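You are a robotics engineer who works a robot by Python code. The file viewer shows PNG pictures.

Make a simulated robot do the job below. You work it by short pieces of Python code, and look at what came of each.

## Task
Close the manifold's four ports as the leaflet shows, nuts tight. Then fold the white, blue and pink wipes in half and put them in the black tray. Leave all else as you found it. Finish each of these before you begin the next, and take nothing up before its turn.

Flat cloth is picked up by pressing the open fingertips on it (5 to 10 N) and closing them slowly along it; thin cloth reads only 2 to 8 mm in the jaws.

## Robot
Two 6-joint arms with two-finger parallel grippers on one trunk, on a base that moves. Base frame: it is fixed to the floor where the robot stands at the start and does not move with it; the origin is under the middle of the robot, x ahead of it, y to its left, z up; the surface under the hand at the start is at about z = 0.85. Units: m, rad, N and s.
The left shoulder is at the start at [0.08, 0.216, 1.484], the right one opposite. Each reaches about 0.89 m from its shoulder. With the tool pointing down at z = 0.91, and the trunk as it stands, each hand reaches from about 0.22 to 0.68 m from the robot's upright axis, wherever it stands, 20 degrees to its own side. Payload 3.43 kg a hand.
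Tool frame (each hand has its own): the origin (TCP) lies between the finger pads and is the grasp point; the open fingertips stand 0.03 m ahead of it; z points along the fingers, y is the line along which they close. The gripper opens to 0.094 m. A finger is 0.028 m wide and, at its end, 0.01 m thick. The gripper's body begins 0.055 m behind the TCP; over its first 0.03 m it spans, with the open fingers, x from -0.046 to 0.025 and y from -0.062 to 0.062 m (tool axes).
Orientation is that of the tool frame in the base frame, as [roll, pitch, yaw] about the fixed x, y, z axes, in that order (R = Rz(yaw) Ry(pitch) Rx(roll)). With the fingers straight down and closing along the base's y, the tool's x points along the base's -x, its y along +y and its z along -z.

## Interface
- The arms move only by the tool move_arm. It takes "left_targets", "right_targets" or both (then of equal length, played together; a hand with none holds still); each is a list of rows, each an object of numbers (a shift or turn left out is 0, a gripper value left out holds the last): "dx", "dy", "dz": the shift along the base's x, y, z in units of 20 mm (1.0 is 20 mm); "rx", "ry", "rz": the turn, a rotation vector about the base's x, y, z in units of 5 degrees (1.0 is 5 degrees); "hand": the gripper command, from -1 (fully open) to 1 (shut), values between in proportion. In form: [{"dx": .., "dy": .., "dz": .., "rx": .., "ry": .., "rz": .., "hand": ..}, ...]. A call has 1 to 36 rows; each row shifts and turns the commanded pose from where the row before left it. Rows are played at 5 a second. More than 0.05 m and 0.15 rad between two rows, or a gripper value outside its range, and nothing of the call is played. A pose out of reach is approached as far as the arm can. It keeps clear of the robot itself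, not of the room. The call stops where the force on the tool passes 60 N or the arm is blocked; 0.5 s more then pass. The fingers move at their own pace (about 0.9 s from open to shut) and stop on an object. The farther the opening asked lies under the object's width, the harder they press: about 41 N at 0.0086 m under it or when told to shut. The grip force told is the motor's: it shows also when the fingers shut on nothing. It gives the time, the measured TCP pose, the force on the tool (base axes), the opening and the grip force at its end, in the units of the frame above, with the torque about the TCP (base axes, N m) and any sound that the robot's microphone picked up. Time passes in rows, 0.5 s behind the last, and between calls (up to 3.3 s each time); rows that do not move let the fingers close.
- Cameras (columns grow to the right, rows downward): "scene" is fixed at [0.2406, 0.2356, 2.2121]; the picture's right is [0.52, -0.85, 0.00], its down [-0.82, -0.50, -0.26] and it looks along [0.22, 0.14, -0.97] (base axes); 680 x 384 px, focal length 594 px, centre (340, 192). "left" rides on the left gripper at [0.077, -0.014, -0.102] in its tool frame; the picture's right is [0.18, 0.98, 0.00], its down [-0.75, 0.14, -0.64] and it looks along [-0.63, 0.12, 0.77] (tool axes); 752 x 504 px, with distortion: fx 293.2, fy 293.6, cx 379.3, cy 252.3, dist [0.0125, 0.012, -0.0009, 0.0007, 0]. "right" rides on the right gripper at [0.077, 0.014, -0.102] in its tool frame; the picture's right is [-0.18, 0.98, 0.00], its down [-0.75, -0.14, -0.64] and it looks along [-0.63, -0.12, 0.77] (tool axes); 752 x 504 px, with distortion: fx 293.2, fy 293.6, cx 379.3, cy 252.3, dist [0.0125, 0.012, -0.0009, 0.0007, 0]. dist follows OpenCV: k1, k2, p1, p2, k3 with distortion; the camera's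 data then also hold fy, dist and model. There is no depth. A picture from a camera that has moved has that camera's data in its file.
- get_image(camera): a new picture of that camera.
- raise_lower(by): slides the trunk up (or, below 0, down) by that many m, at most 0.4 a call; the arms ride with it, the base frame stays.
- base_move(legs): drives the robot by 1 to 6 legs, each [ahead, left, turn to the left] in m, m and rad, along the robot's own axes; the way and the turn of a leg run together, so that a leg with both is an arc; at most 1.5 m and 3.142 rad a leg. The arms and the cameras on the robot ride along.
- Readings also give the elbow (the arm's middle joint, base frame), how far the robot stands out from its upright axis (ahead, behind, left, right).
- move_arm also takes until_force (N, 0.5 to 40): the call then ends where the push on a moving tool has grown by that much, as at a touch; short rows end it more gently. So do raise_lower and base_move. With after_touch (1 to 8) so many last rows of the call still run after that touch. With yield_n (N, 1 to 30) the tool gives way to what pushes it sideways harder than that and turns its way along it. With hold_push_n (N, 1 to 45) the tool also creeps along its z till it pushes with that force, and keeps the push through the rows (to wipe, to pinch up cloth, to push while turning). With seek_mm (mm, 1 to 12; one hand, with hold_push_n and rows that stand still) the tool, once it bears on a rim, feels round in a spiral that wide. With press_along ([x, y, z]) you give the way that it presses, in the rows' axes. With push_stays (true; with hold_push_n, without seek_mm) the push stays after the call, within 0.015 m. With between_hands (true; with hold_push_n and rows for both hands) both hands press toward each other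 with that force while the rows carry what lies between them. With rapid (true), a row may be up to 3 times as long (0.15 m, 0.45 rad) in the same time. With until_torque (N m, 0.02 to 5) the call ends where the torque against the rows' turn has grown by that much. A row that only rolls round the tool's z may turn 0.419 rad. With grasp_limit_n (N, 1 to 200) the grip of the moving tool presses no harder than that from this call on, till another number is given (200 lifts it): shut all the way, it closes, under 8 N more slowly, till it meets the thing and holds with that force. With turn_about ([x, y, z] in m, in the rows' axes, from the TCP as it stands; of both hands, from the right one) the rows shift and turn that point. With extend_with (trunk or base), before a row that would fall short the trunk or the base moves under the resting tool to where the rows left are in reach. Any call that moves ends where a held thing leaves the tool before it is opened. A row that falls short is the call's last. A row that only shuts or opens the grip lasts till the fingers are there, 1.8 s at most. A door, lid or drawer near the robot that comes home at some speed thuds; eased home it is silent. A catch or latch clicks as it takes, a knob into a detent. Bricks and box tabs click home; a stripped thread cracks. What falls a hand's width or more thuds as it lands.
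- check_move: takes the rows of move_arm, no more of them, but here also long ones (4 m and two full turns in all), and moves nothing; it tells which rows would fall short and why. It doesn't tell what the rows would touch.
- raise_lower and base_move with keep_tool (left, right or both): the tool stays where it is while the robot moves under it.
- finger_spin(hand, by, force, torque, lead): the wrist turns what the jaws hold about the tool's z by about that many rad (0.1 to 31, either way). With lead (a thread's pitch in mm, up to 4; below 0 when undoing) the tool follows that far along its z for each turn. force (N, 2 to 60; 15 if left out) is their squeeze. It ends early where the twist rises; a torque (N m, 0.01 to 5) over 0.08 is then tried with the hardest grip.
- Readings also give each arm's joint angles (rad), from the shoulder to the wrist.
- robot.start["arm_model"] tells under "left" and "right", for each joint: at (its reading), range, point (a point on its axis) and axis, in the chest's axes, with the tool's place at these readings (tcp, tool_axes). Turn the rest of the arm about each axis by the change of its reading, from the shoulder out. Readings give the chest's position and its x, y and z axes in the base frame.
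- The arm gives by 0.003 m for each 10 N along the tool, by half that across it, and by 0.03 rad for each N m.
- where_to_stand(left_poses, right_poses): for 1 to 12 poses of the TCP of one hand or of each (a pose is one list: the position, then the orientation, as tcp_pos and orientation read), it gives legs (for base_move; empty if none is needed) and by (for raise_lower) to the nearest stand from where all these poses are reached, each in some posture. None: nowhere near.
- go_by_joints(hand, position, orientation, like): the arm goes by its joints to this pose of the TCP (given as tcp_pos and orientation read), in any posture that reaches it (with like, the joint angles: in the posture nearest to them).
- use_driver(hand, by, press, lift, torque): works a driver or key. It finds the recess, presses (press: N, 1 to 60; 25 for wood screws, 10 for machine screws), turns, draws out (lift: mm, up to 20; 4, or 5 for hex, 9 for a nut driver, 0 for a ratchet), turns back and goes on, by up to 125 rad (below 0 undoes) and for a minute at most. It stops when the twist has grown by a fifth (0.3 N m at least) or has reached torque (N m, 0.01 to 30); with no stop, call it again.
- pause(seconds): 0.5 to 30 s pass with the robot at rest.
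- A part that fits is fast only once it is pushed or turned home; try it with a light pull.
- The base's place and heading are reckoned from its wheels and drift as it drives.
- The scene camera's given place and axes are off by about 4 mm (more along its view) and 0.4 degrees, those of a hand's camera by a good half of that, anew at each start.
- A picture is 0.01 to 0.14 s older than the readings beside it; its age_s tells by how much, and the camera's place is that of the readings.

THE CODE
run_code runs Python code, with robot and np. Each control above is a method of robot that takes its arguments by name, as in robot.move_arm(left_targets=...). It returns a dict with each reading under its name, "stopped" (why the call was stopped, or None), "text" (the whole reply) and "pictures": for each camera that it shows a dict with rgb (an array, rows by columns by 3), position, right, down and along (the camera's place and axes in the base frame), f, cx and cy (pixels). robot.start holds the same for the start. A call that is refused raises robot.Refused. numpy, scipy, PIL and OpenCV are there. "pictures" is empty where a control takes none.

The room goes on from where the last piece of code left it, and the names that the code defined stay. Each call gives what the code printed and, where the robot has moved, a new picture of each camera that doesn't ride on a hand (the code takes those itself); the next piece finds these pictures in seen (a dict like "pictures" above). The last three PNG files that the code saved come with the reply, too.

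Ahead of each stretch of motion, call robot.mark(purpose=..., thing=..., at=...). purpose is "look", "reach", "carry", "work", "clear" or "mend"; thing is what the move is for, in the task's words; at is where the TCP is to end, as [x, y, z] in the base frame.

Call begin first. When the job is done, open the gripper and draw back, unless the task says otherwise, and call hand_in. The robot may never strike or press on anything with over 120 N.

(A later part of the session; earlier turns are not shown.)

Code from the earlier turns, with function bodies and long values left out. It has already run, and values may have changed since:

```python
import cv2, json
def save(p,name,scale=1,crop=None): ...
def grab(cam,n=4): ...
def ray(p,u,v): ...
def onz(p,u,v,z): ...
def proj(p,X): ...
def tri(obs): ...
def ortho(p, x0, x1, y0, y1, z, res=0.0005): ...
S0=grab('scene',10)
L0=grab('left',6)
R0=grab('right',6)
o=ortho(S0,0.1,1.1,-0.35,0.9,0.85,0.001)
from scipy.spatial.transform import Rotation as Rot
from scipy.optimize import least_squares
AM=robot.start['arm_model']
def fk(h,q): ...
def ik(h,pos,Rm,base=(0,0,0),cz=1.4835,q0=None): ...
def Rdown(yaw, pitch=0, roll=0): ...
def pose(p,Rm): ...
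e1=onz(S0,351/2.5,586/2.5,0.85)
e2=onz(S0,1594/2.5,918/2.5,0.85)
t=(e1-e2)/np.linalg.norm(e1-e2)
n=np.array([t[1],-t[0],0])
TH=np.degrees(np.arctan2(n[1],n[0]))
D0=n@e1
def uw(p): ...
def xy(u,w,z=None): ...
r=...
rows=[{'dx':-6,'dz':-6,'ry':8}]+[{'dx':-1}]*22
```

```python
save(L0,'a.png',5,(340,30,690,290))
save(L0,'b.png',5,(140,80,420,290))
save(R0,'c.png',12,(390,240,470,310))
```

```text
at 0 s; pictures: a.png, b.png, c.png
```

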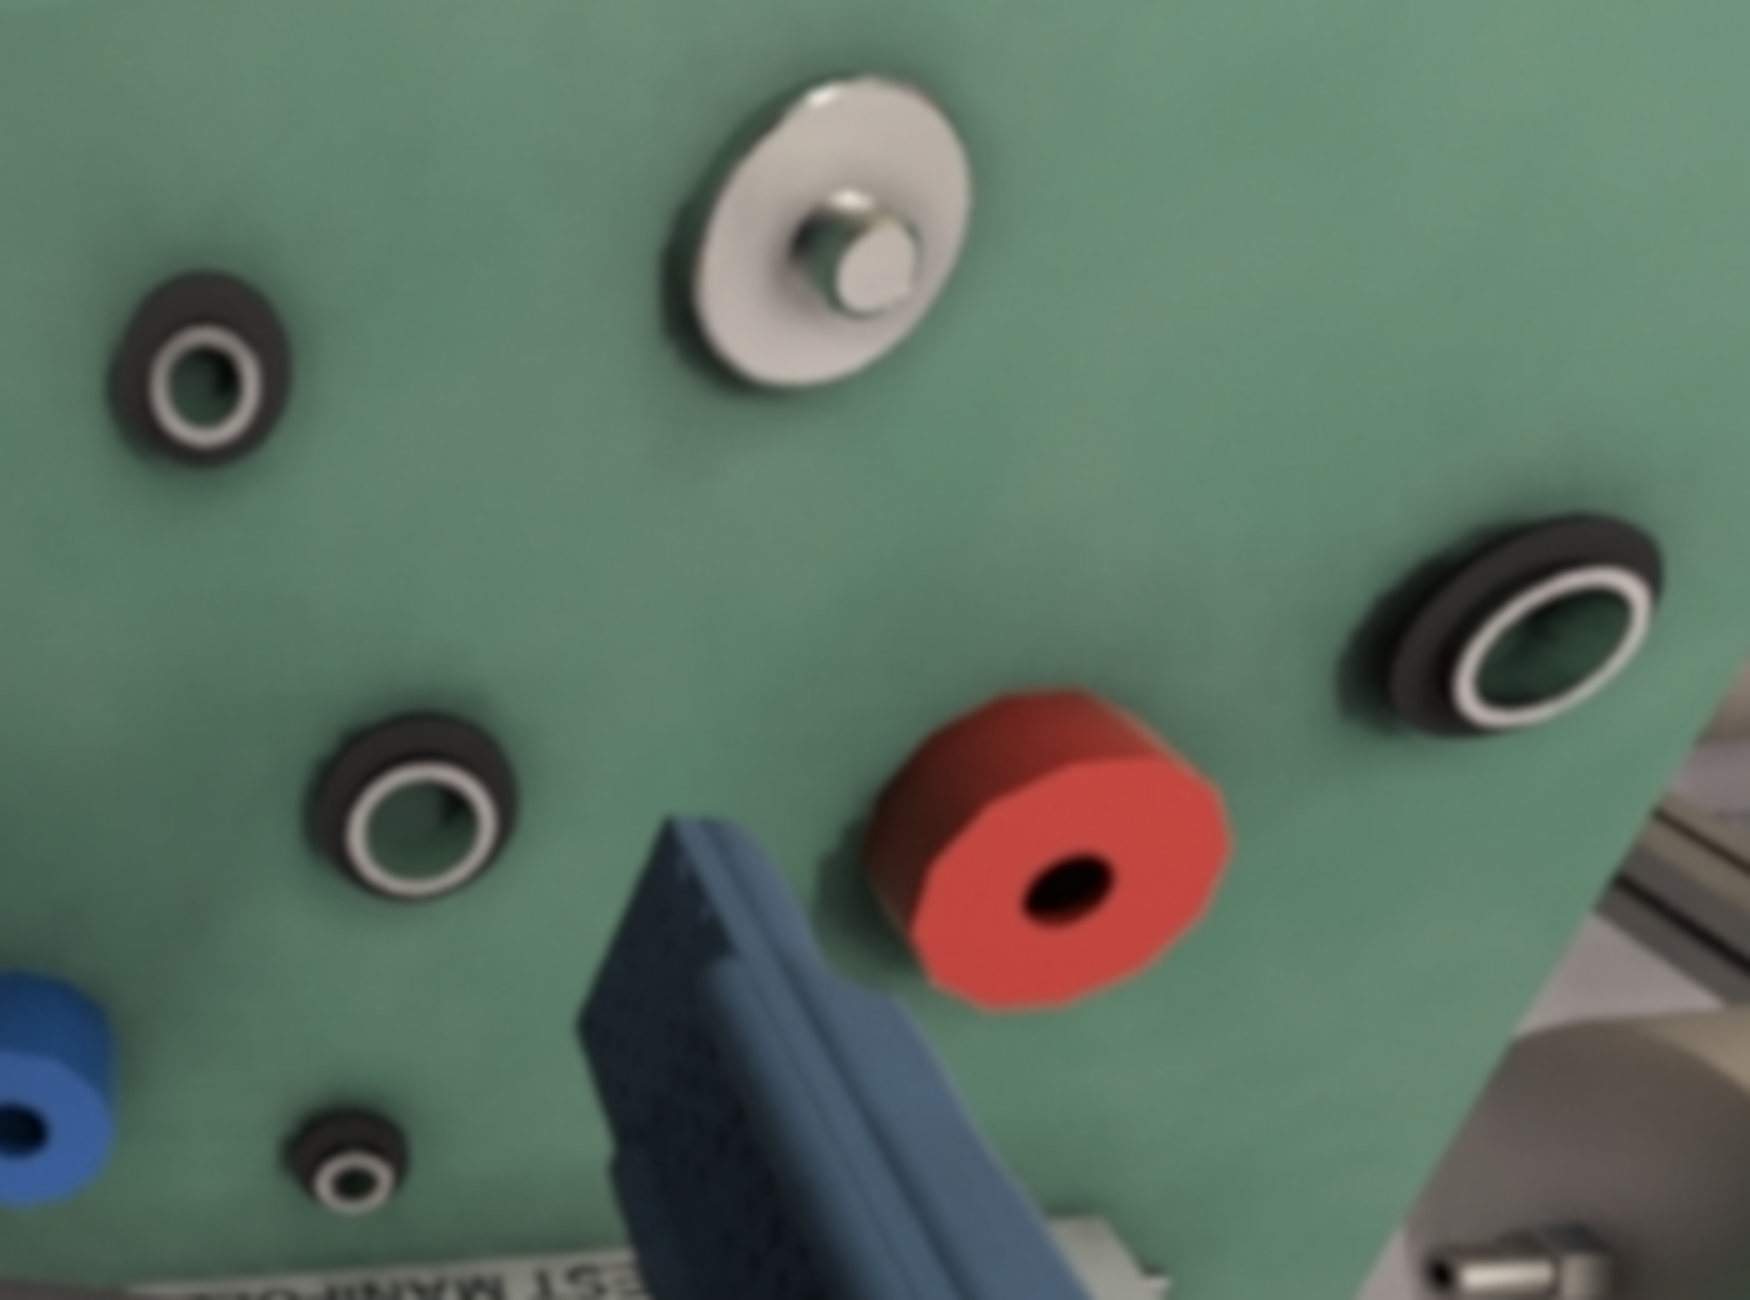

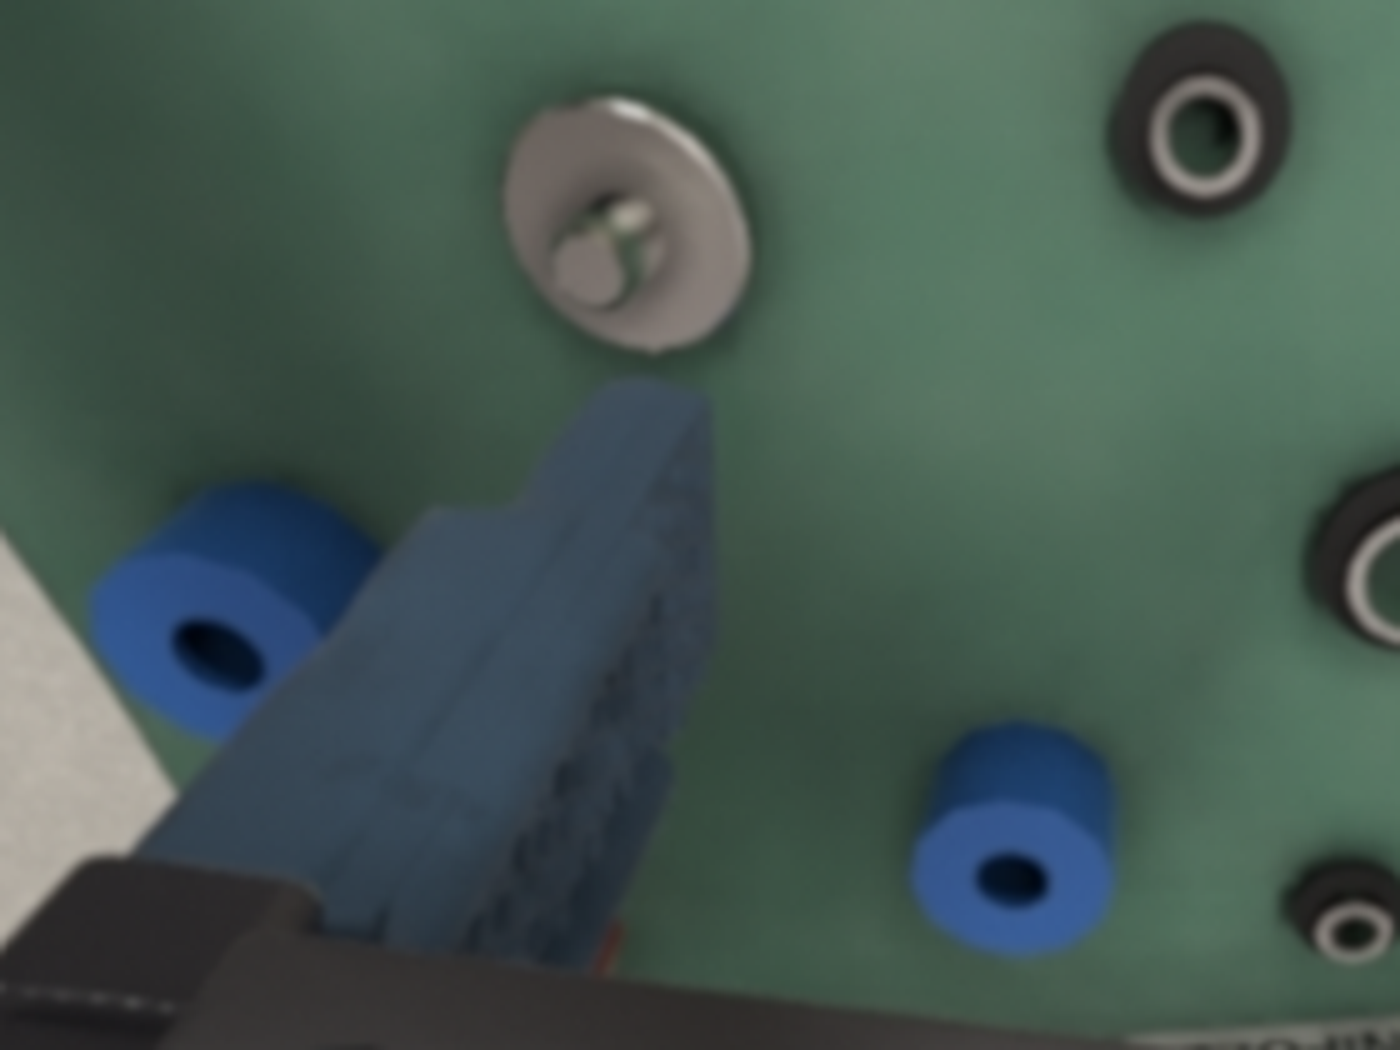

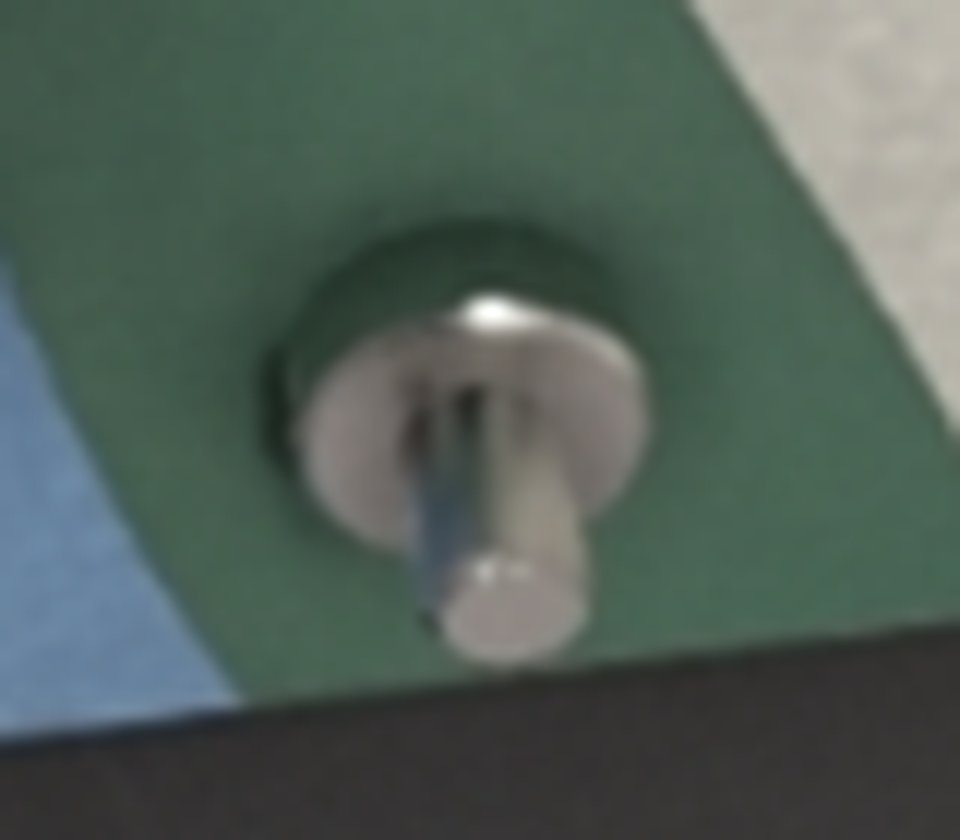

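```python
def c2(crop,scale,x,y): return (crop[0]+x/scale-0.5,crop[1]+y/scale-0.5)
A=((340,30),5);B=((140,80),5);C=((390,240),12);S2=((160,90),6)
obs={'ringL1':[(L0,*c2(*A,1552,647)),(S0,*c2(*S2,101,586))],
'ringS1':[(L0,*c2(*A,352,1183)),(S0,*c2(*S2,730,465))],
'red1':[(L0,*c2(*A,1068,889)),(S0,*c2(*S2,318,547))],
'blankL1':[(L0,*c2(*A,876,268)),(S0,*c2(*S2,372,868))],
'blankL2':[(L0,*c2(*B,588,270)),(S0,*c2(*S2,907,970))],
'blue1':[(L0,*c2(*B,1012,880)),(S0,*c2(*S2,892,592))],
'blue2':[(L0,*c2(*B,219,654)),(S0,*c2(*S2,1212,873))],
'whiteNL':[(L0,158/2-.5,201/2-.5),(S0,*c2((150,230),5,1120,270))],
'whiteNR':[(R0,738/2-.5,102/2-.5),(S0,*c2((450,230),5,162,405))],
'blueNR':[(R0,144/2-.5,439/2-.5),(S0,*c2((450,230),5,822,604))]}
for k,o in obs.items(): print(k,*tri(o))
for nm,px in dict(P1=(394,122),P2=(618,177),P3=(843,232),P4=(1071,291)).items():
    for z in (0.92,0.94): 
        p=onz(S0,*c2(*S2,*px),z);print(nm,p,uw(p))
# manifold's front face: bottom and top corners
for px,z in [((1160,462),0.85),((1160,428),0.89),((1160,428),0.90),((298,250),0.85),((278,207),0.89),((278,207),0.90)]:
    p=onz(S0,*c2(*S2,*px),z);print(px,p,uw(p))
for px in [(531/2.5,186/2.5),(940/2.5,286/2.5)]:
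    p=onz(S0,*px,0.855);print('leaflet',p,uw(p))
for z in (1.0,1.05,1.1): print(z,uw(onz(S0,1001/2.5,2/2.5,z)))
```

```text
ringL1 [0.3573 0.7655 0.8491] [0.002110215433946368, 0.002110215433946245]
ringS1 [0.5307 0.5745 0.8546] [0.0032161842905499296, 0.0032161842905497665]
red1 [0.4159 0.6971 0.8601] [0.0002809737111700458, 0.0002809737111700074]
blankL1 [0.3209 0.6145 0.8302] [0.0017414876443464216, 0.0017414876443464279]
blankL2 [0.3891 0.4039 0.883 ] [0.0035764437120691405, 0.003576443712069203]
blue1 [0.515  0.4876 0.8724] [0.003757732407433083, 0.0037577324074332327]
blue2 [0.4817 0.3249 0.8784] [0.003744159943294043, 0.003744159943294091]
whiteNL [0.4043 0.247  0.85  ] [0.003589187951992929, 0.0035891879519927943]
whiteNR [0.4797 0.0072 0.8527] [0.0034514850894555135, 0.0034514850894555955]
blueNR [ 0.555  -0.2799  0.8553] [0.002542125555706999, 0.0025421255557068695]
P1 [0.566  0.7493 0.92  ] [0.3235 0.5566]
P1 [0.561  0.7413 0.94  ] [0.3164 0.5504]
P2 [0.5923 0.6621 0.92  ] [0.3239 0.4655]
P2 [0.5869 0.6555 0.94  ] [0.3168 0.4607]
P3 [0.6187 0.5753 0.92  ] [0.3244 0.3748]
P3 [0.6128 0.5701 0.94  ] [0.3173 0.3715]
P4 [0.644  0.4875 0.92  ] [0.3236 0.2834]
P4 [0.6378 0.4836 0.94  ] [0.3165 0.2815]
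(1160, 462) [0.6225 0.4327 0.85  ] [0.2873 0.2371]
(1160, 428) [0.6231 0.4341 0.89  ] [0.2883 0.2382]
(1160, 428) [0.6202 0.4326 0.9   ] [0.2851 0.2376]
(298, 250) [0.5169 0.7788 0.85  ] [0.2849 0.5989]
(278, 207) [0.5196 0.78   0.89  ] [0.2878 0.5993]
(278, 207) [0.5175 0.7759 0.9   ] [0.2846 0.5959]
leaflet [0.6445 0.856  0.855 ] [0.4292 0.6365]
leaflet [0.7653 0.4527 0.855 ] [0.4299 0.2155]
1.0 [0.6577 0.2226]
1.05 [0.625  0.2199]
1.1 [0.5923 0.2172]
at 0 s; pictures: none, as the robot has not moved
```

```python
parts=dict(ringL1=(0.131,0.627),ringL2=(0.151,0.412),ringS1=(0.242,0.401),ringS2=(0.05,0.39),blankL1=(0.047,0.485),blankL2=(0.064,0.276),blankS1=(0.40,0.357),red1=(0.165,0.55),red2=(0.23,0.18),blue1=(0.2,0.32),blue2=(0.13,0.175))
ports=dict(P1=(0.316,0.55),P2=(0.316,0.461),P3=(0.316,0.371),P4=(0.316,0.2815))
b=(*xy(-0.19,0.25),np.radians(TH));print(b)
for k,v in {**parts,**ports}.items():
    for z in ((0.885,1.03) if k in parts else (0.97,1.04)):
        q,e=ik('left',xy(*v,z),Rdown(TH),b);print(k,z,q.round(2),round(e,4))
for v,z in [((0.235,-0.166),0.89),((0.316,0.371),0.98),((0.316,0.371),1.04)]:
    q,e=ik('right',xy(*v,z),Rdown(TH),b);print('R',v,z,q.round(2),round(e,4))
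print(ik('left',robot.start['left_tcp_pos'],Rdown(0),b),ik('right',robot.start['right_tcp_pos'],Rdown(0),b))
```

```text
(np.float64(0.16132654859594175), np.float64(0.3088796628065535), np.float64(0.2893837851579277))
ringL1 0.885 [ 0.59 -0.18  0.    1.77 -0.   -1.59 -0.59] 0.0
ringL1 1.03 [ 0.59 -0.15  0.    2.19 -0.   -2.01 -0.59] 0.0079
ringL2 0.885 [-0.2  -0.24  0.    1.83  0.   -1.58  0.2 ] 0.0
ringL2 1.03 [-0.2  -0.21  0.    2.25  0.   -2.01  0.2 ] 0.0069
ringS1 0.885 [-0.18  0.01  0.    1.58  0.   -1.59  0.18] 0.0
ringS1 1.03 [-0.18  0.04  0.    1.99  0.   -2.01  0.18] 0.0061
ringS2 0.885 [-0.44 -0.49  0.    2.    0.   -1.51  0.44] 0.0
ringS2 1.03 [-0.44 -0.46  0.    2.44  0.   -1.98  0.44] 0.0
blankL1 0.885 [ 0.12 -0.54  0.    2.03  0.   -1.49 -0.12] 0.0
blankL1 1.03 [ 0.12 -0.53  0.    2.48  0.   -1.95 -0.12] 0.0
blankL2 0.885 [-0.83 -0.27  0.    1.85  0.   -1.58  0.83] 0.0
blankL2 1.03 [-0.83 -0.24  0.    2.27  0.   -2.01  0.83] 0.0063
blankS1 0.885 [-0.21  0.54  0.    0.82  0.   -1.36  0.21] 0.0
blankS1 1.03 [-0.21  0.5   0.    1.35  0.   -1.85  0.21] 0.0
red1 0.885 [ 0.3  -0.19  0.    1.78 -0.   -1.59 -0.3 ] 0.0
red1 1.03 [ 0.3  -0.15  0.    2.19 -0.   -2.01 -0.3 ] 0.0079
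red2 0.885 [-0.7   0.26  0.    1.26  0.   -1.52  0.7 ] 0.0
red2 1.03 [-0.7   0.28  0.    1.68  0.   -1.97  0.7 ] 0.0
blue1 0.885 [-0.44 -0.03  0.    1.63  0.   -1.59  0.44] 0.0
blue1 1.03 [-0.44 -0.    0.    2.04  0.   -2.01  0.44] 0.0072
blue2 0.885 [-0.88  0.06  0.    1.52  0.   -1.58  0.88] 0.0
blue2 1.03 [-0.88  0.1   0.    1.93  0.   -2.01  0.88] 0.0042
P1 0.97 [ 0.2   0.22  0.    1.58 -0.   -1.8  -0.2 ] 0.0
P1 1.04 [ 0.2   0.27  0.    1.74 -0.   -2.01 -0.2 ] 0.0003
P2 0.97 [-0.01  0.2   0.    1.61  0.   -1.81  0.01] 0.0
P2 1.04 [-0.01  0.24  0.    1.77  0.   -2.01  0.01] 0.0021
P3 0.97 [-0.22  0.23  0.    1.57  0.   -1.8   0.22] 0.0
P3 1.04 [-0.22  0.27  0.    1.73  0.   -2.01  0.22] 0.0
P4 0.97 [-0.41  0.31  0.    1.46  0.   -1.77  0.41] 0.0
P4 1.04 [-0.41  0.34  0.    1.63  0.   -1.97  0.41] 0.0
R (0.235, -0.166) 0.89 [ 0.53  0.12  0.    1.46 -0.   -1.58 -0.53] 0.0
R (0.316, 0.371) 0.98 [-0.67  0.56  0.    1.09 -0.   -1.65  0.67] 0.0
R (0.316, 0.371) 1.04 [-0.67  0.57  0.    1.26  0.   -1.83  0.67] 0.0
(array([-0.4916, -0.4139,  0.    ,  2.4069,  0.0001, -1.9931,  0.2023]), 2.805632050510928e-07) (array([ 0.7759, -0.2434,  0.    ,  2.1176, -0.0003, -1.8744, -0.4867]), 8.15747389407934e-08)
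at 0 s; pictures: none, as the robot has not moved
```

```python
def leg_to(cur,tgt):
    th=tgt[2]-cur[2]; c,s=np.cos(cur[2]),np.sin(cur[2])
    d=np.array([[c,s],[-s,c]])@(np.array(tgt[:2])-np.array(cur[:2]))
    V=np.eye(2) if abs(th)<1e-6 else np.array([[np.sin(th),-(1-np.cos(th))],[1-np.cos(th),np.sin(th)]])/th
    a=np.linalg.solve(V,d); return [float(a[0]),float(a[1]),float(th)]
lg=leg_to(robot.start['robot x, y, heading'],b);print(lg)
robot.mark(purpose='reach',thing='the manifold and its parts',at=list(robot.start['left_tcp_pos']))
r=robot.base_move(legs=[lg],keep_tool='both');print(r['text']);ST=r
L1=grab('left',5);R1=grab('right',5)
save(L1,'l.png',1.5);save(R1,'r.png',1.5)
```

```text
[0.20392271968618106, 0.28369755097094007, 0.2913837851579277]
clock: 1.1
left_tcp_pos: [0.3649, 0.4986, 1.0283]
left_orientation: [3.14, -0.002, 3.14]
left_wrist_force: [-0.3, -0.4, -0.4]
left_wrist_torque: [0.02, 0.03, -0.2]
left_grip_width: 0.0941
left_finger_force: 0.1
left_joint angles: [0.77, 0.155, 0.0, 1.855, -0.002, -2.011, -0.778]
left_elbow: [0.149, 0.287, 1.131]
right_tcp_pos: [0.5307, 0.001, 0.9777]
right_orientation: [3.14, 0.002, 3.14]
right_wrist_force: [0.3, 0.2, -0.8]
right_wrist_torque: [-0.01, 0.0, 0.01]
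right_grip_width: 0.0941
right_finger_force: 0.1
right_joint angles: [-0.436, 0.393, 0.0, 1.354, 0.0, -1.747, 0.443]
right_elbow: [0.242, -0.135, 1.163]
trunk travel left (down, up): [-0.815, 0.025]
robot x, y, heading: [0.0046, 0.0027, 0.004]
stands out: [0.58, 0.34, 0.55, 0.31]
chest position: [0.0039, 0.005, 1.4835]
chest axes: [[1.0, 0.0064, 0.0005], [-0.0064, 1.0, 0.0008], [-0.0005, -0.0008, 1.0]]
cut short: leg 1
at 1 s; pictures: scene, l.png, r.png
```

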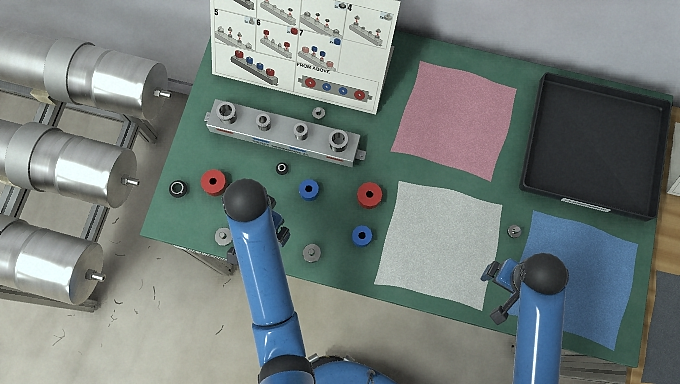

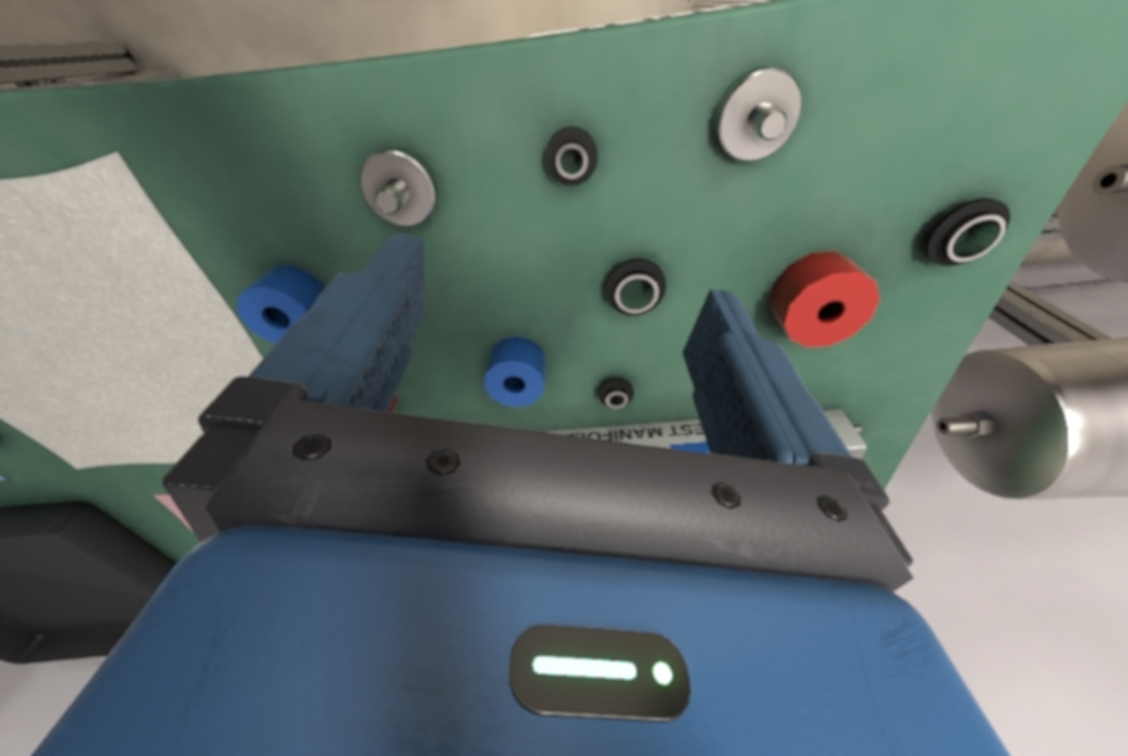

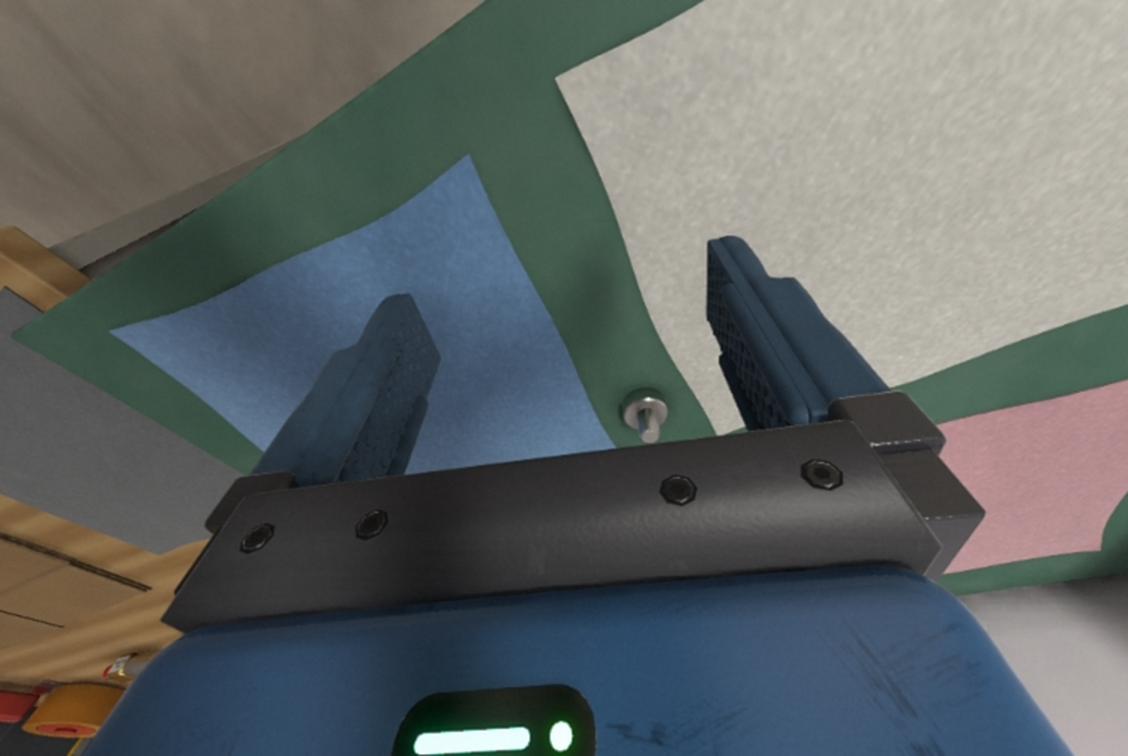

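```python
from scipy.spatial.transform import Slerp
def Rof(o): return Rot.from_euler('xyz',o).as_matrix()
def cur(h): return np.array(ST[h+'_tcp_pos']),Rof(ST[h+'_orientation'])
# hand camera mounts, from the start pictures
MOUNT={}
for h,p in (('left',L0),('right',R0)):
    P0=np.array(robot.start[h+'_tcp_pos']);Rm=Rof(robot.start[h+'_orientation'])
    MOUNT[h]=(Rm.T@(p['position']-P0),Rm.T@np.stack([p['right'],p['down'],p['along']],1))
print(MOUNT)
def vcam(h,P,Rm):
    p=dict(L0 if h=='left' else R0);c,M=MOUNT[h];M=Rm@M
    p.update(position=np.array(P)+Rm@c,right=M[:,0],down=M[:,1],along=M[:,2]);return p
Pl=xy(0.24,0.46,1.16);Rl=Rdown(TH,52)
v=vcam('left',Pl,Rl);im=L0['rgb'].copy()
q=proj(v,np.array([xy(0.43,0.6365,0.855),xy(0.43,0.2155,0.855),xy(0.575,0.2155,1.13),xy(0.575,0.6365,1.13)]))
cv2.polylines(im,[q.astype(np.int32)],True,(255,255,0),1)
for k,a in ports.items(): cv2.circle(im,tuple(proj(v,xy(*a,0.94))[0].astype(int).tolist()),5,(255,0,0),1)
save(im,'l.png',1.3)
print(ik('left',Pl,Rl,(0.004,0.003,0.004)),ik('left',Pl,Rl,b))
```

```text
{'left': (array([ 0.077 , -0.0136, -0.1022]), array([[ 0.1843, -0.7535, -0.6311],
       [ 0.9829,  0.1411,  0.1186],
       [-0.0002, -0.6423,  0.7665]])), 'right': (array([ 0.0757,  0.0139, -0.1014]), array([[-0.1823, -0.7536, -0.6316],
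       [ 0.9832, -0.14  , -0.1168],
       [-0.0004, -0.6424,  0.7665]]))}
(array([ 0.9234,  0.372 ,  0.    ,  1.7217,  0.5047, -1.3276, -0.5606]), 3.2795649501552117e-12) (array([-0.0294, -0.3535,  0.    ,  2.5469, -0.0241, -1.2863,  0.0249]), 6.970069926661108e-11)
at 1 s; pictures: l.png
```

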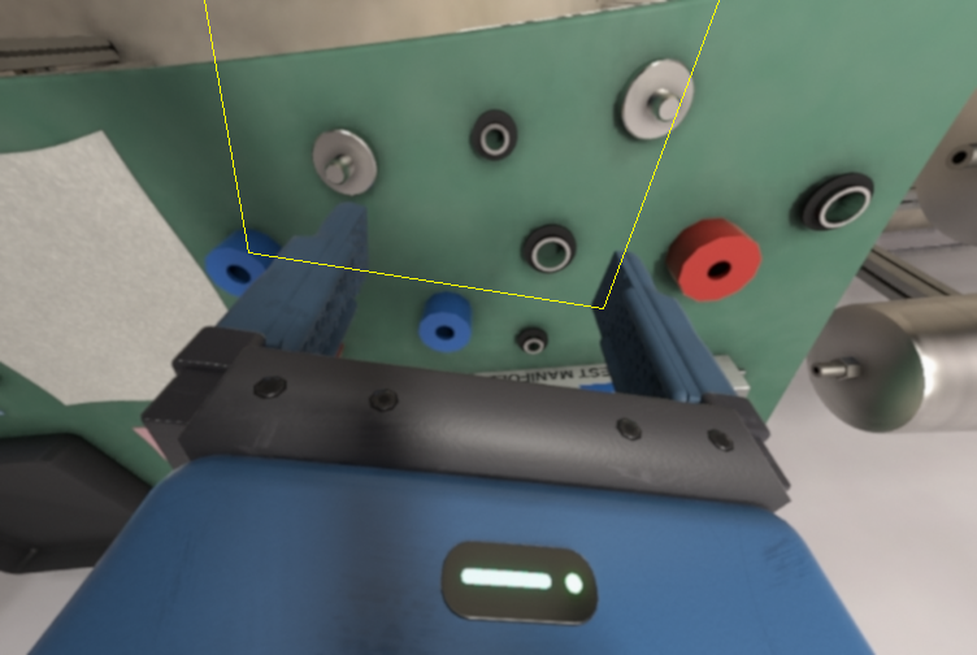

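```python
def hv(width): return float(np.clip(1-2*width/0.094,-1,1))
HAND={'left':-1.0,'right':-1.0}
def rows_for(h,wps,v=0.04,wmax=0.13,blend=0.03,n=None,start=None,hand=None,hand_span=(0,1),ease=True):
    """wps: list of (pos,R or None). One flowing path, corners rounded, eased at both ends."""
    P0,Rm0=start or cur(h)
    Ps=[P0];Rs=[Rm0]
    for p,Rm in wps: Ps.append(np.array(p,float));Rs.append(Rs[-1] if Rm is None else Rm)
    seg=[max(np.linalg.norm(Ps[i+1]-Ps[i]),Rot.from_matrix(Rs[i+1]@Rs[i].T).magnitude()*v/wmax,1e-6) for i in range(len(Ps)-1)]
    s=np.r_[0,np.cumsum(seg)];Ps=np.array(Ps);Lt=s[-1]
    lin=lambda x:np.array([np.interp(x,s,Ps[:,k]) for k in range(3)])
    def pos(x):
        for i in range(1,len(s)-1):
            d=min(blend,seg[i-1]*0.5,seg[i]*0.5)
            if abs(x-s[i])<d:
                a=(x-s[i]+d)/(2*d);return (1-a)**2*lin(s[i]-d)+2*a*(1-a)*Ps[i]+a*a*lin(s[i]+d)
        return lin(x)
    sl=Slerp(s,Rot.from_matrix(np.array(Rs)))
    def prof(N):
        w=np.ones(N)
        if ease and N>=3:
            for i,f in enumerate((0.4,0.75)): w[i]=min(w[i],f)
            for i,f in enumerate((0.25,0.55,0.85)): w[N-1-i]=min(w[N-1-i],f)
        return w
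    N=1
    while Lt/prof(N).sum()>v: N+=1
    if n: N=max(N,n)
    xs=np.clip(np.r_[0,np.cumsum(prof(N))]/prof(N).sum()*Lt,0,Lt)
    rows=[];h0=HAND[h]
    for i in range(N):
        d=(pos(xs[i+1])-pos(xs[i]))/0.02;rv=np.degrees((sl(xs[i+1])*sl(xs[i]).inv()).as_rotvec())/5
        row=dict(zip(('dx','dy','dz','rx','ry','rz'),map(float,np.r_[d,rv])))
        if hand is not None and xs[i+1]/Lt>=hand_span[0]: row['hand']=float(hand)
        rows.append(row)
    return rows
def brief(r,h):
    Rm=Rof(r[h+'_orientation']);z=Rm[:,2]
    print(h,'t',r['clock'],'pos',np.array(r[h+'_tcp_pos']),'uw',uw(r[h+'_tcp_pos']),'z-axis',z.round(3),'F',r[h+'_wrist_force'],'T',r[h+'_wrist_torque'],'w',r[h+'_grip_width'],'g',r[h+'_finger_force'],'stop',r['stopped'],'chest',r['chest position'][2])
    known=('clock','left_','right_','trunk travel','robot x','stands out','chest ')
    ex=[l for l in r['text'].split('\n') if not l.startswith(known)]
    if ex: print('   ',ex)
def play(left=None,right=None,**kw):
    global ST
    a={}
    if left and right:
        N=max(len(left),len(right));left=left+[{'dx':0}]*(N-len(left));right=right+[{'dx':0}]*(N-len(right))
    if left: a['left_targets']=left
    if right: a['right_targets']=right
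    r=robot.move_arm(**a,**kw);ST=r
    for h,rows in (('left',left),('right',right)):
        if rows:
            for x in rows:
                if 'hand' in x: HAND[h]=x['hand']
            brief(r,h)
    return r
def go(h,wps,kw={},**k): return play(**{h:rows_for(h,wps,**k)},**kw)
def mark(purpose,thing,at): robot.mark(purpose=purpose,thing=thing,at=[float(x) for x in at])
Pl=xy(0.26,0.47,1.12);Rl=Rdown(TH,50)
print(ik('left',Pl,Rl,b))
rows=rows_for('left',[(Pl,Rl)]);c=robot.check_move(left_targets=rows);print(len(rows),c['text'])
if 'short' not in c['text']:
    mark('look','the leaflet',Pl)
    play(left=rows)
    L2=grab('left',8);save(np.ascontiguousarray(L2['rgb'][::-1,::-1]),'l.png',3.5,(170,180,640,504))
```

```text
(array([ 0.0208, -0.3285,  0.    ,  2.4097,  0.0171, -1.2089, -0.0194]), 1.8416497125042179e-09)
10 every row is in reach
left t 3.6 pos [0.5303 0.6494 1.1197] uw [0.2608 0.4711] z-axis [ 0.733  0.214 -0.646] F [0.6, -1.7, 0.1] T [0.09, -0.08, 0.18] w 0.0941 g 0.1 stop None chest 1.4835
    ["left joints allow a turn about the tool's z of: [2.269, -3.491]"]
at 4 s; pictures: scene, l.png
```

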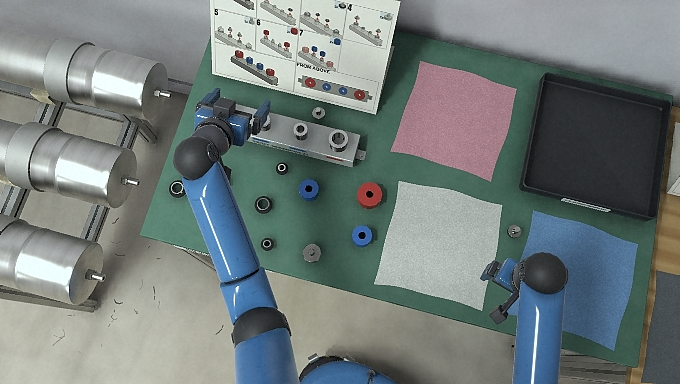

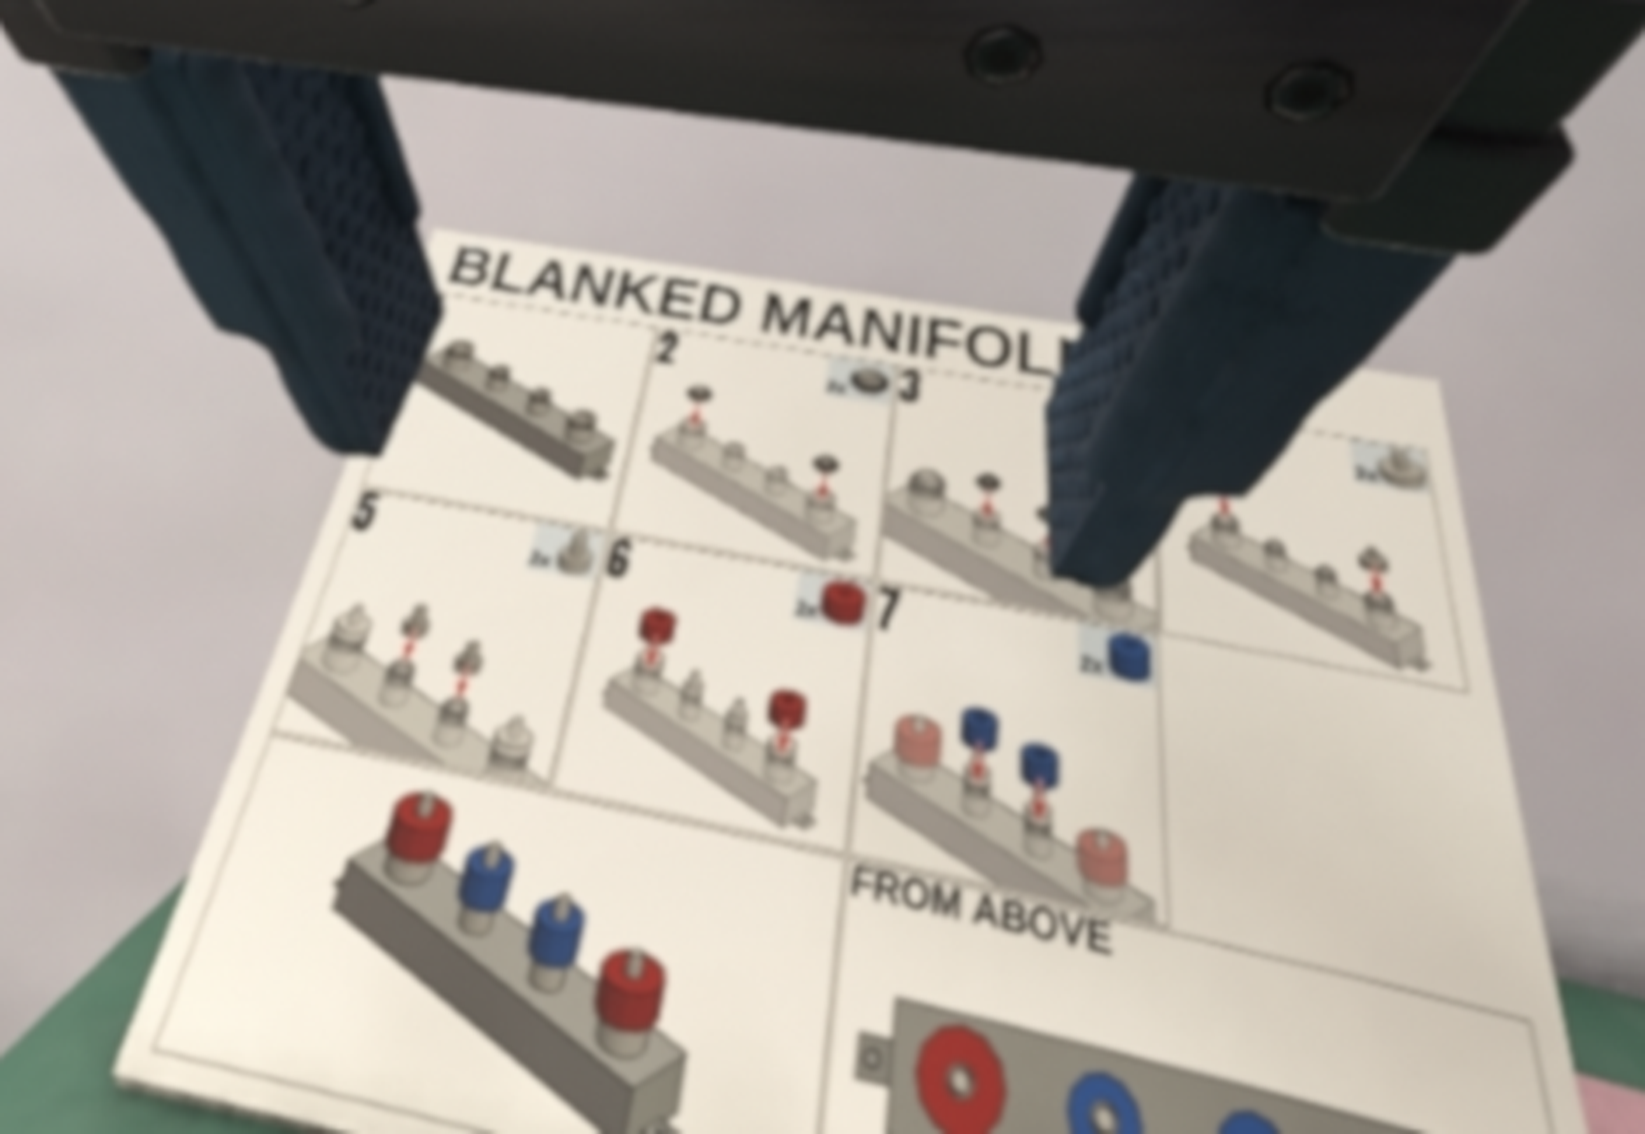

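```python
S1=grab('scene',8)
lg=leg_to(ST['robot x, y, heading'],b);print(lg)
mark('reach','the manifold and its parts',ST['left_tcp_pos'])
r=robot.base_move(legs=[lg],keep_tool='both');print(r['text']);ST=r
L3=grab('left',5);R3=grab('right',5)
save(np.ascontiguousarray(L3['rgb'][::-1,::-1]),'l.png',1.5);save(R3,'r.png',1.5)
```

```text
[0.20044676587494034, 0.2807370100312906, 0.28538378515792767]
clock: 11.3
left_tcp_pos: [0.5286, 0.6466, 1.1196]
left_orientation: [3.138, 0.871, -2.852]
left_wrist_force: [0.9, 0.1, 0.6]
left_wrist_torque: [0.05, 0.09, -0.05]
left_grip_width: 0.0941
left_finger_force: 0.0
left_joint angles: [0.002, -0.325, 0.0, 2.409, 0.002, -1.213, -0.005]
left_elbow: [0.097, 0.514, 1.128]
right_tcp_pos: [0.5326, -0.0007, 0.977]
right_orientation: [3.14, 0.003, -3.135]
right_wrist_force: [0.9, 2.8, -1.6]
right_wrist_torque: [-0.31, 0.14, -0.01]
right_grip_width: 0.0941
right_finger_force: 0.1
right_joint angles: [0.794, -0.239, 0.0, 2.114, 0.003, -1.871, -0.504]
right_elbow: [0.256, 0.149, 1.123]
trunk travel left (down, up): [-0.815, 0.025]
robot x, y, heading: [0.1587, 0.3078, 0.294]
stands out: [0.48, 0.38, 0.36, 0.47]
chest position: [0.1605, 0.3085, 1.4835]
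chest axes: [[0.9565, 0.2917, -0.0003], [-0.2917, 0.9565, -0.0003], [0.0002, 0.0004, 1.0]]
at 11 s; pictures: scene, l.png, r.png
```

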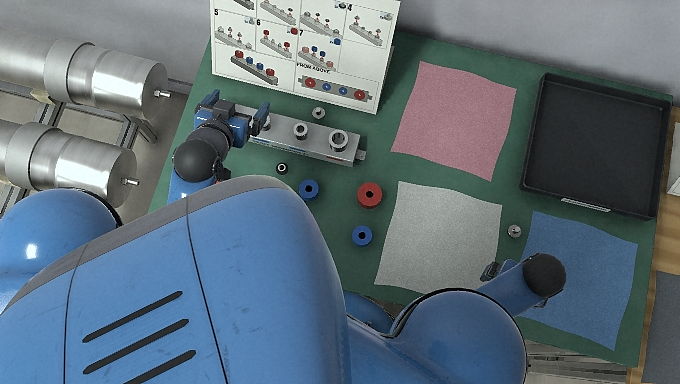

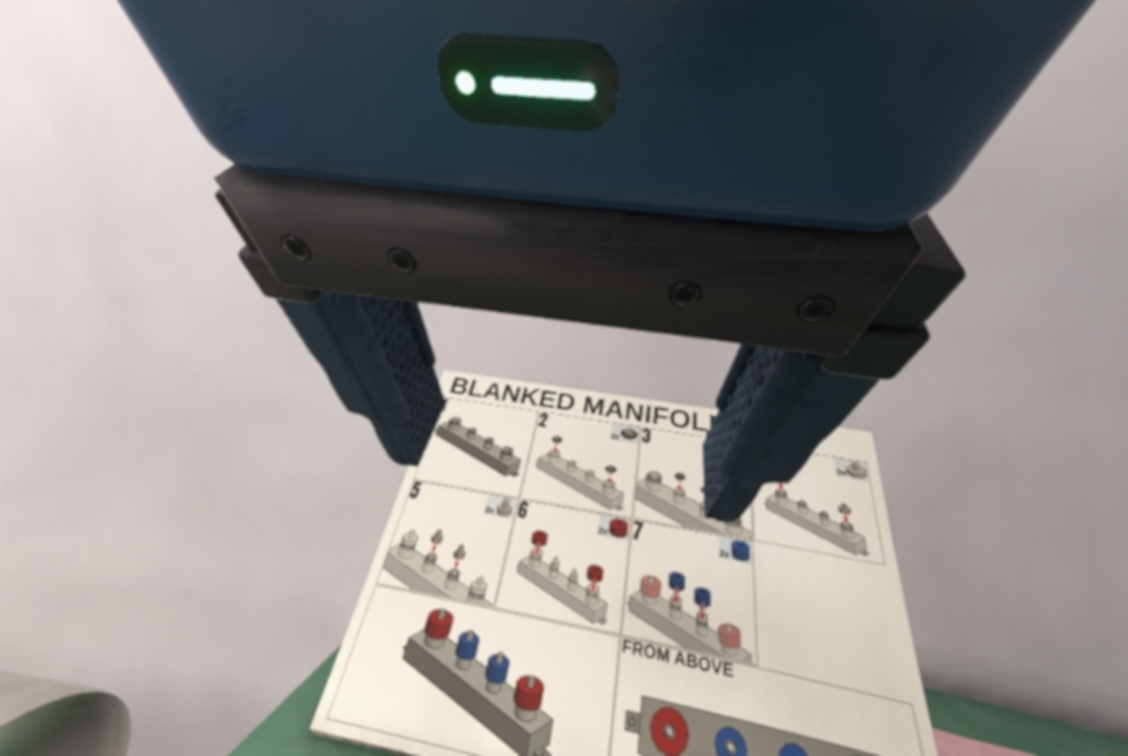

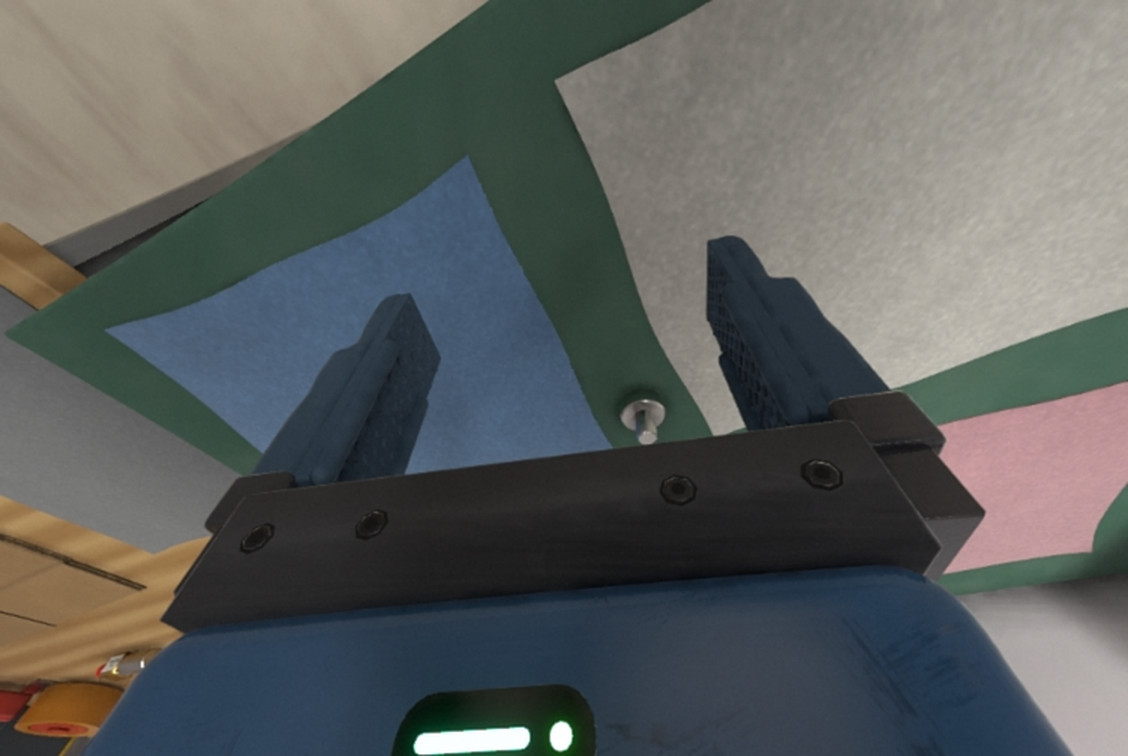

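```python
PICS=[]
def snap(h='left',n=5):
    p=grab(h,n);p['h']=h;p['P'],p['R']=cur(h);p['w']=ST[h+'_grip_width'];PICS.append(p);return p
def up(p): return np.ascontiguousarray(p['rgb'][::-1,::-1])
RD=Rdown(TH)
Pa=xy(0.205,0.43,1.035)
rows=rows_for('left',[(Pa,Rdown(TH,18))]);c=robot.check_move(left_targets=rows);print(len(rows),c['text'])
if 'short' not in c['text']:
    mark('reach','large seal',xy(0.151,0.412,0.888))
    play(left=rows)
    p=snap();save(p,'l.png',2)
```

```text
7 every row is in reach
left t 13.2 pos [0.488  0.5936 1.0355] uw [0.2043 0.4297] z-axis [ 0.298  0.089 -0.95 ] F [-0.2, 1.3, 0.2] T [0.09, -0.18, -0.02] w 0.0941 g 0.2 stop None chest 1.4835
    ["left joints allow a turn about the tool's z of: [3.142, -2.793]"]
at 13 s; pictures: scene, l.png
```

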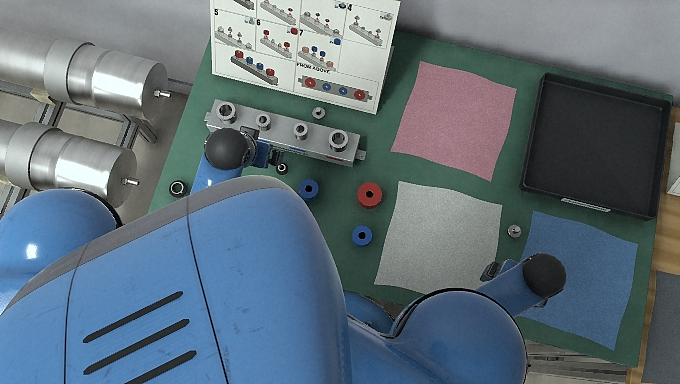

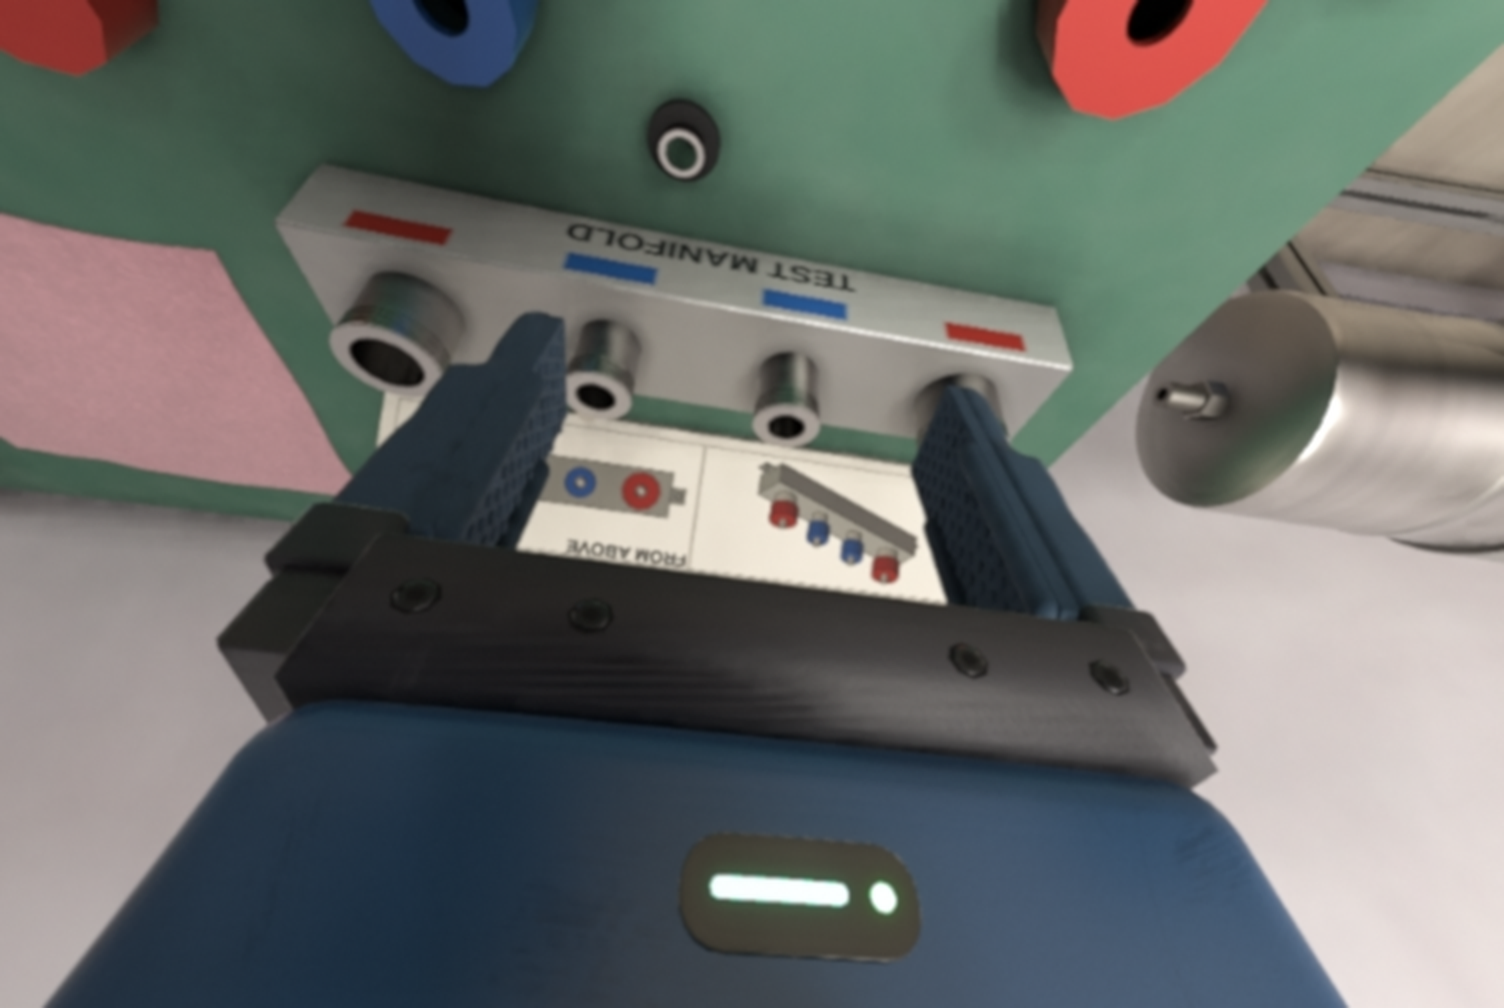

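```python
g=onz(L0,*c2(*A,422,830),0.866);print(g,uw(g),uw(onz(S1,263.5,204.3,0.866)))
Pa=np.r_[g[:2],0.94]
mark('reach','large seal',[g[0],g[1],0.888])
go('left',[(Pa,RD)],hand=hv(0.066))
p=snap();save(p,'l.png',2)
```

```text
[0.4239 0.5573 0.866 ] [0.1326 0.4132] [0.1394 0.4146]
left t 14.8 pos [0.4237 0.5579 0.9395] uw [0.1325 0.4138] z-axis [ 0.002  0.    -1.   ] F [1.6, -1.5, 0.7] T [0.27, 0.29, 0.05] w 0.066 g 0.1 stop None chest 1.4835
    ["left joints allow a turn about the tool's z of: [3.142, -2.793]"]
at 15 s; pictures: scene, l.png
```

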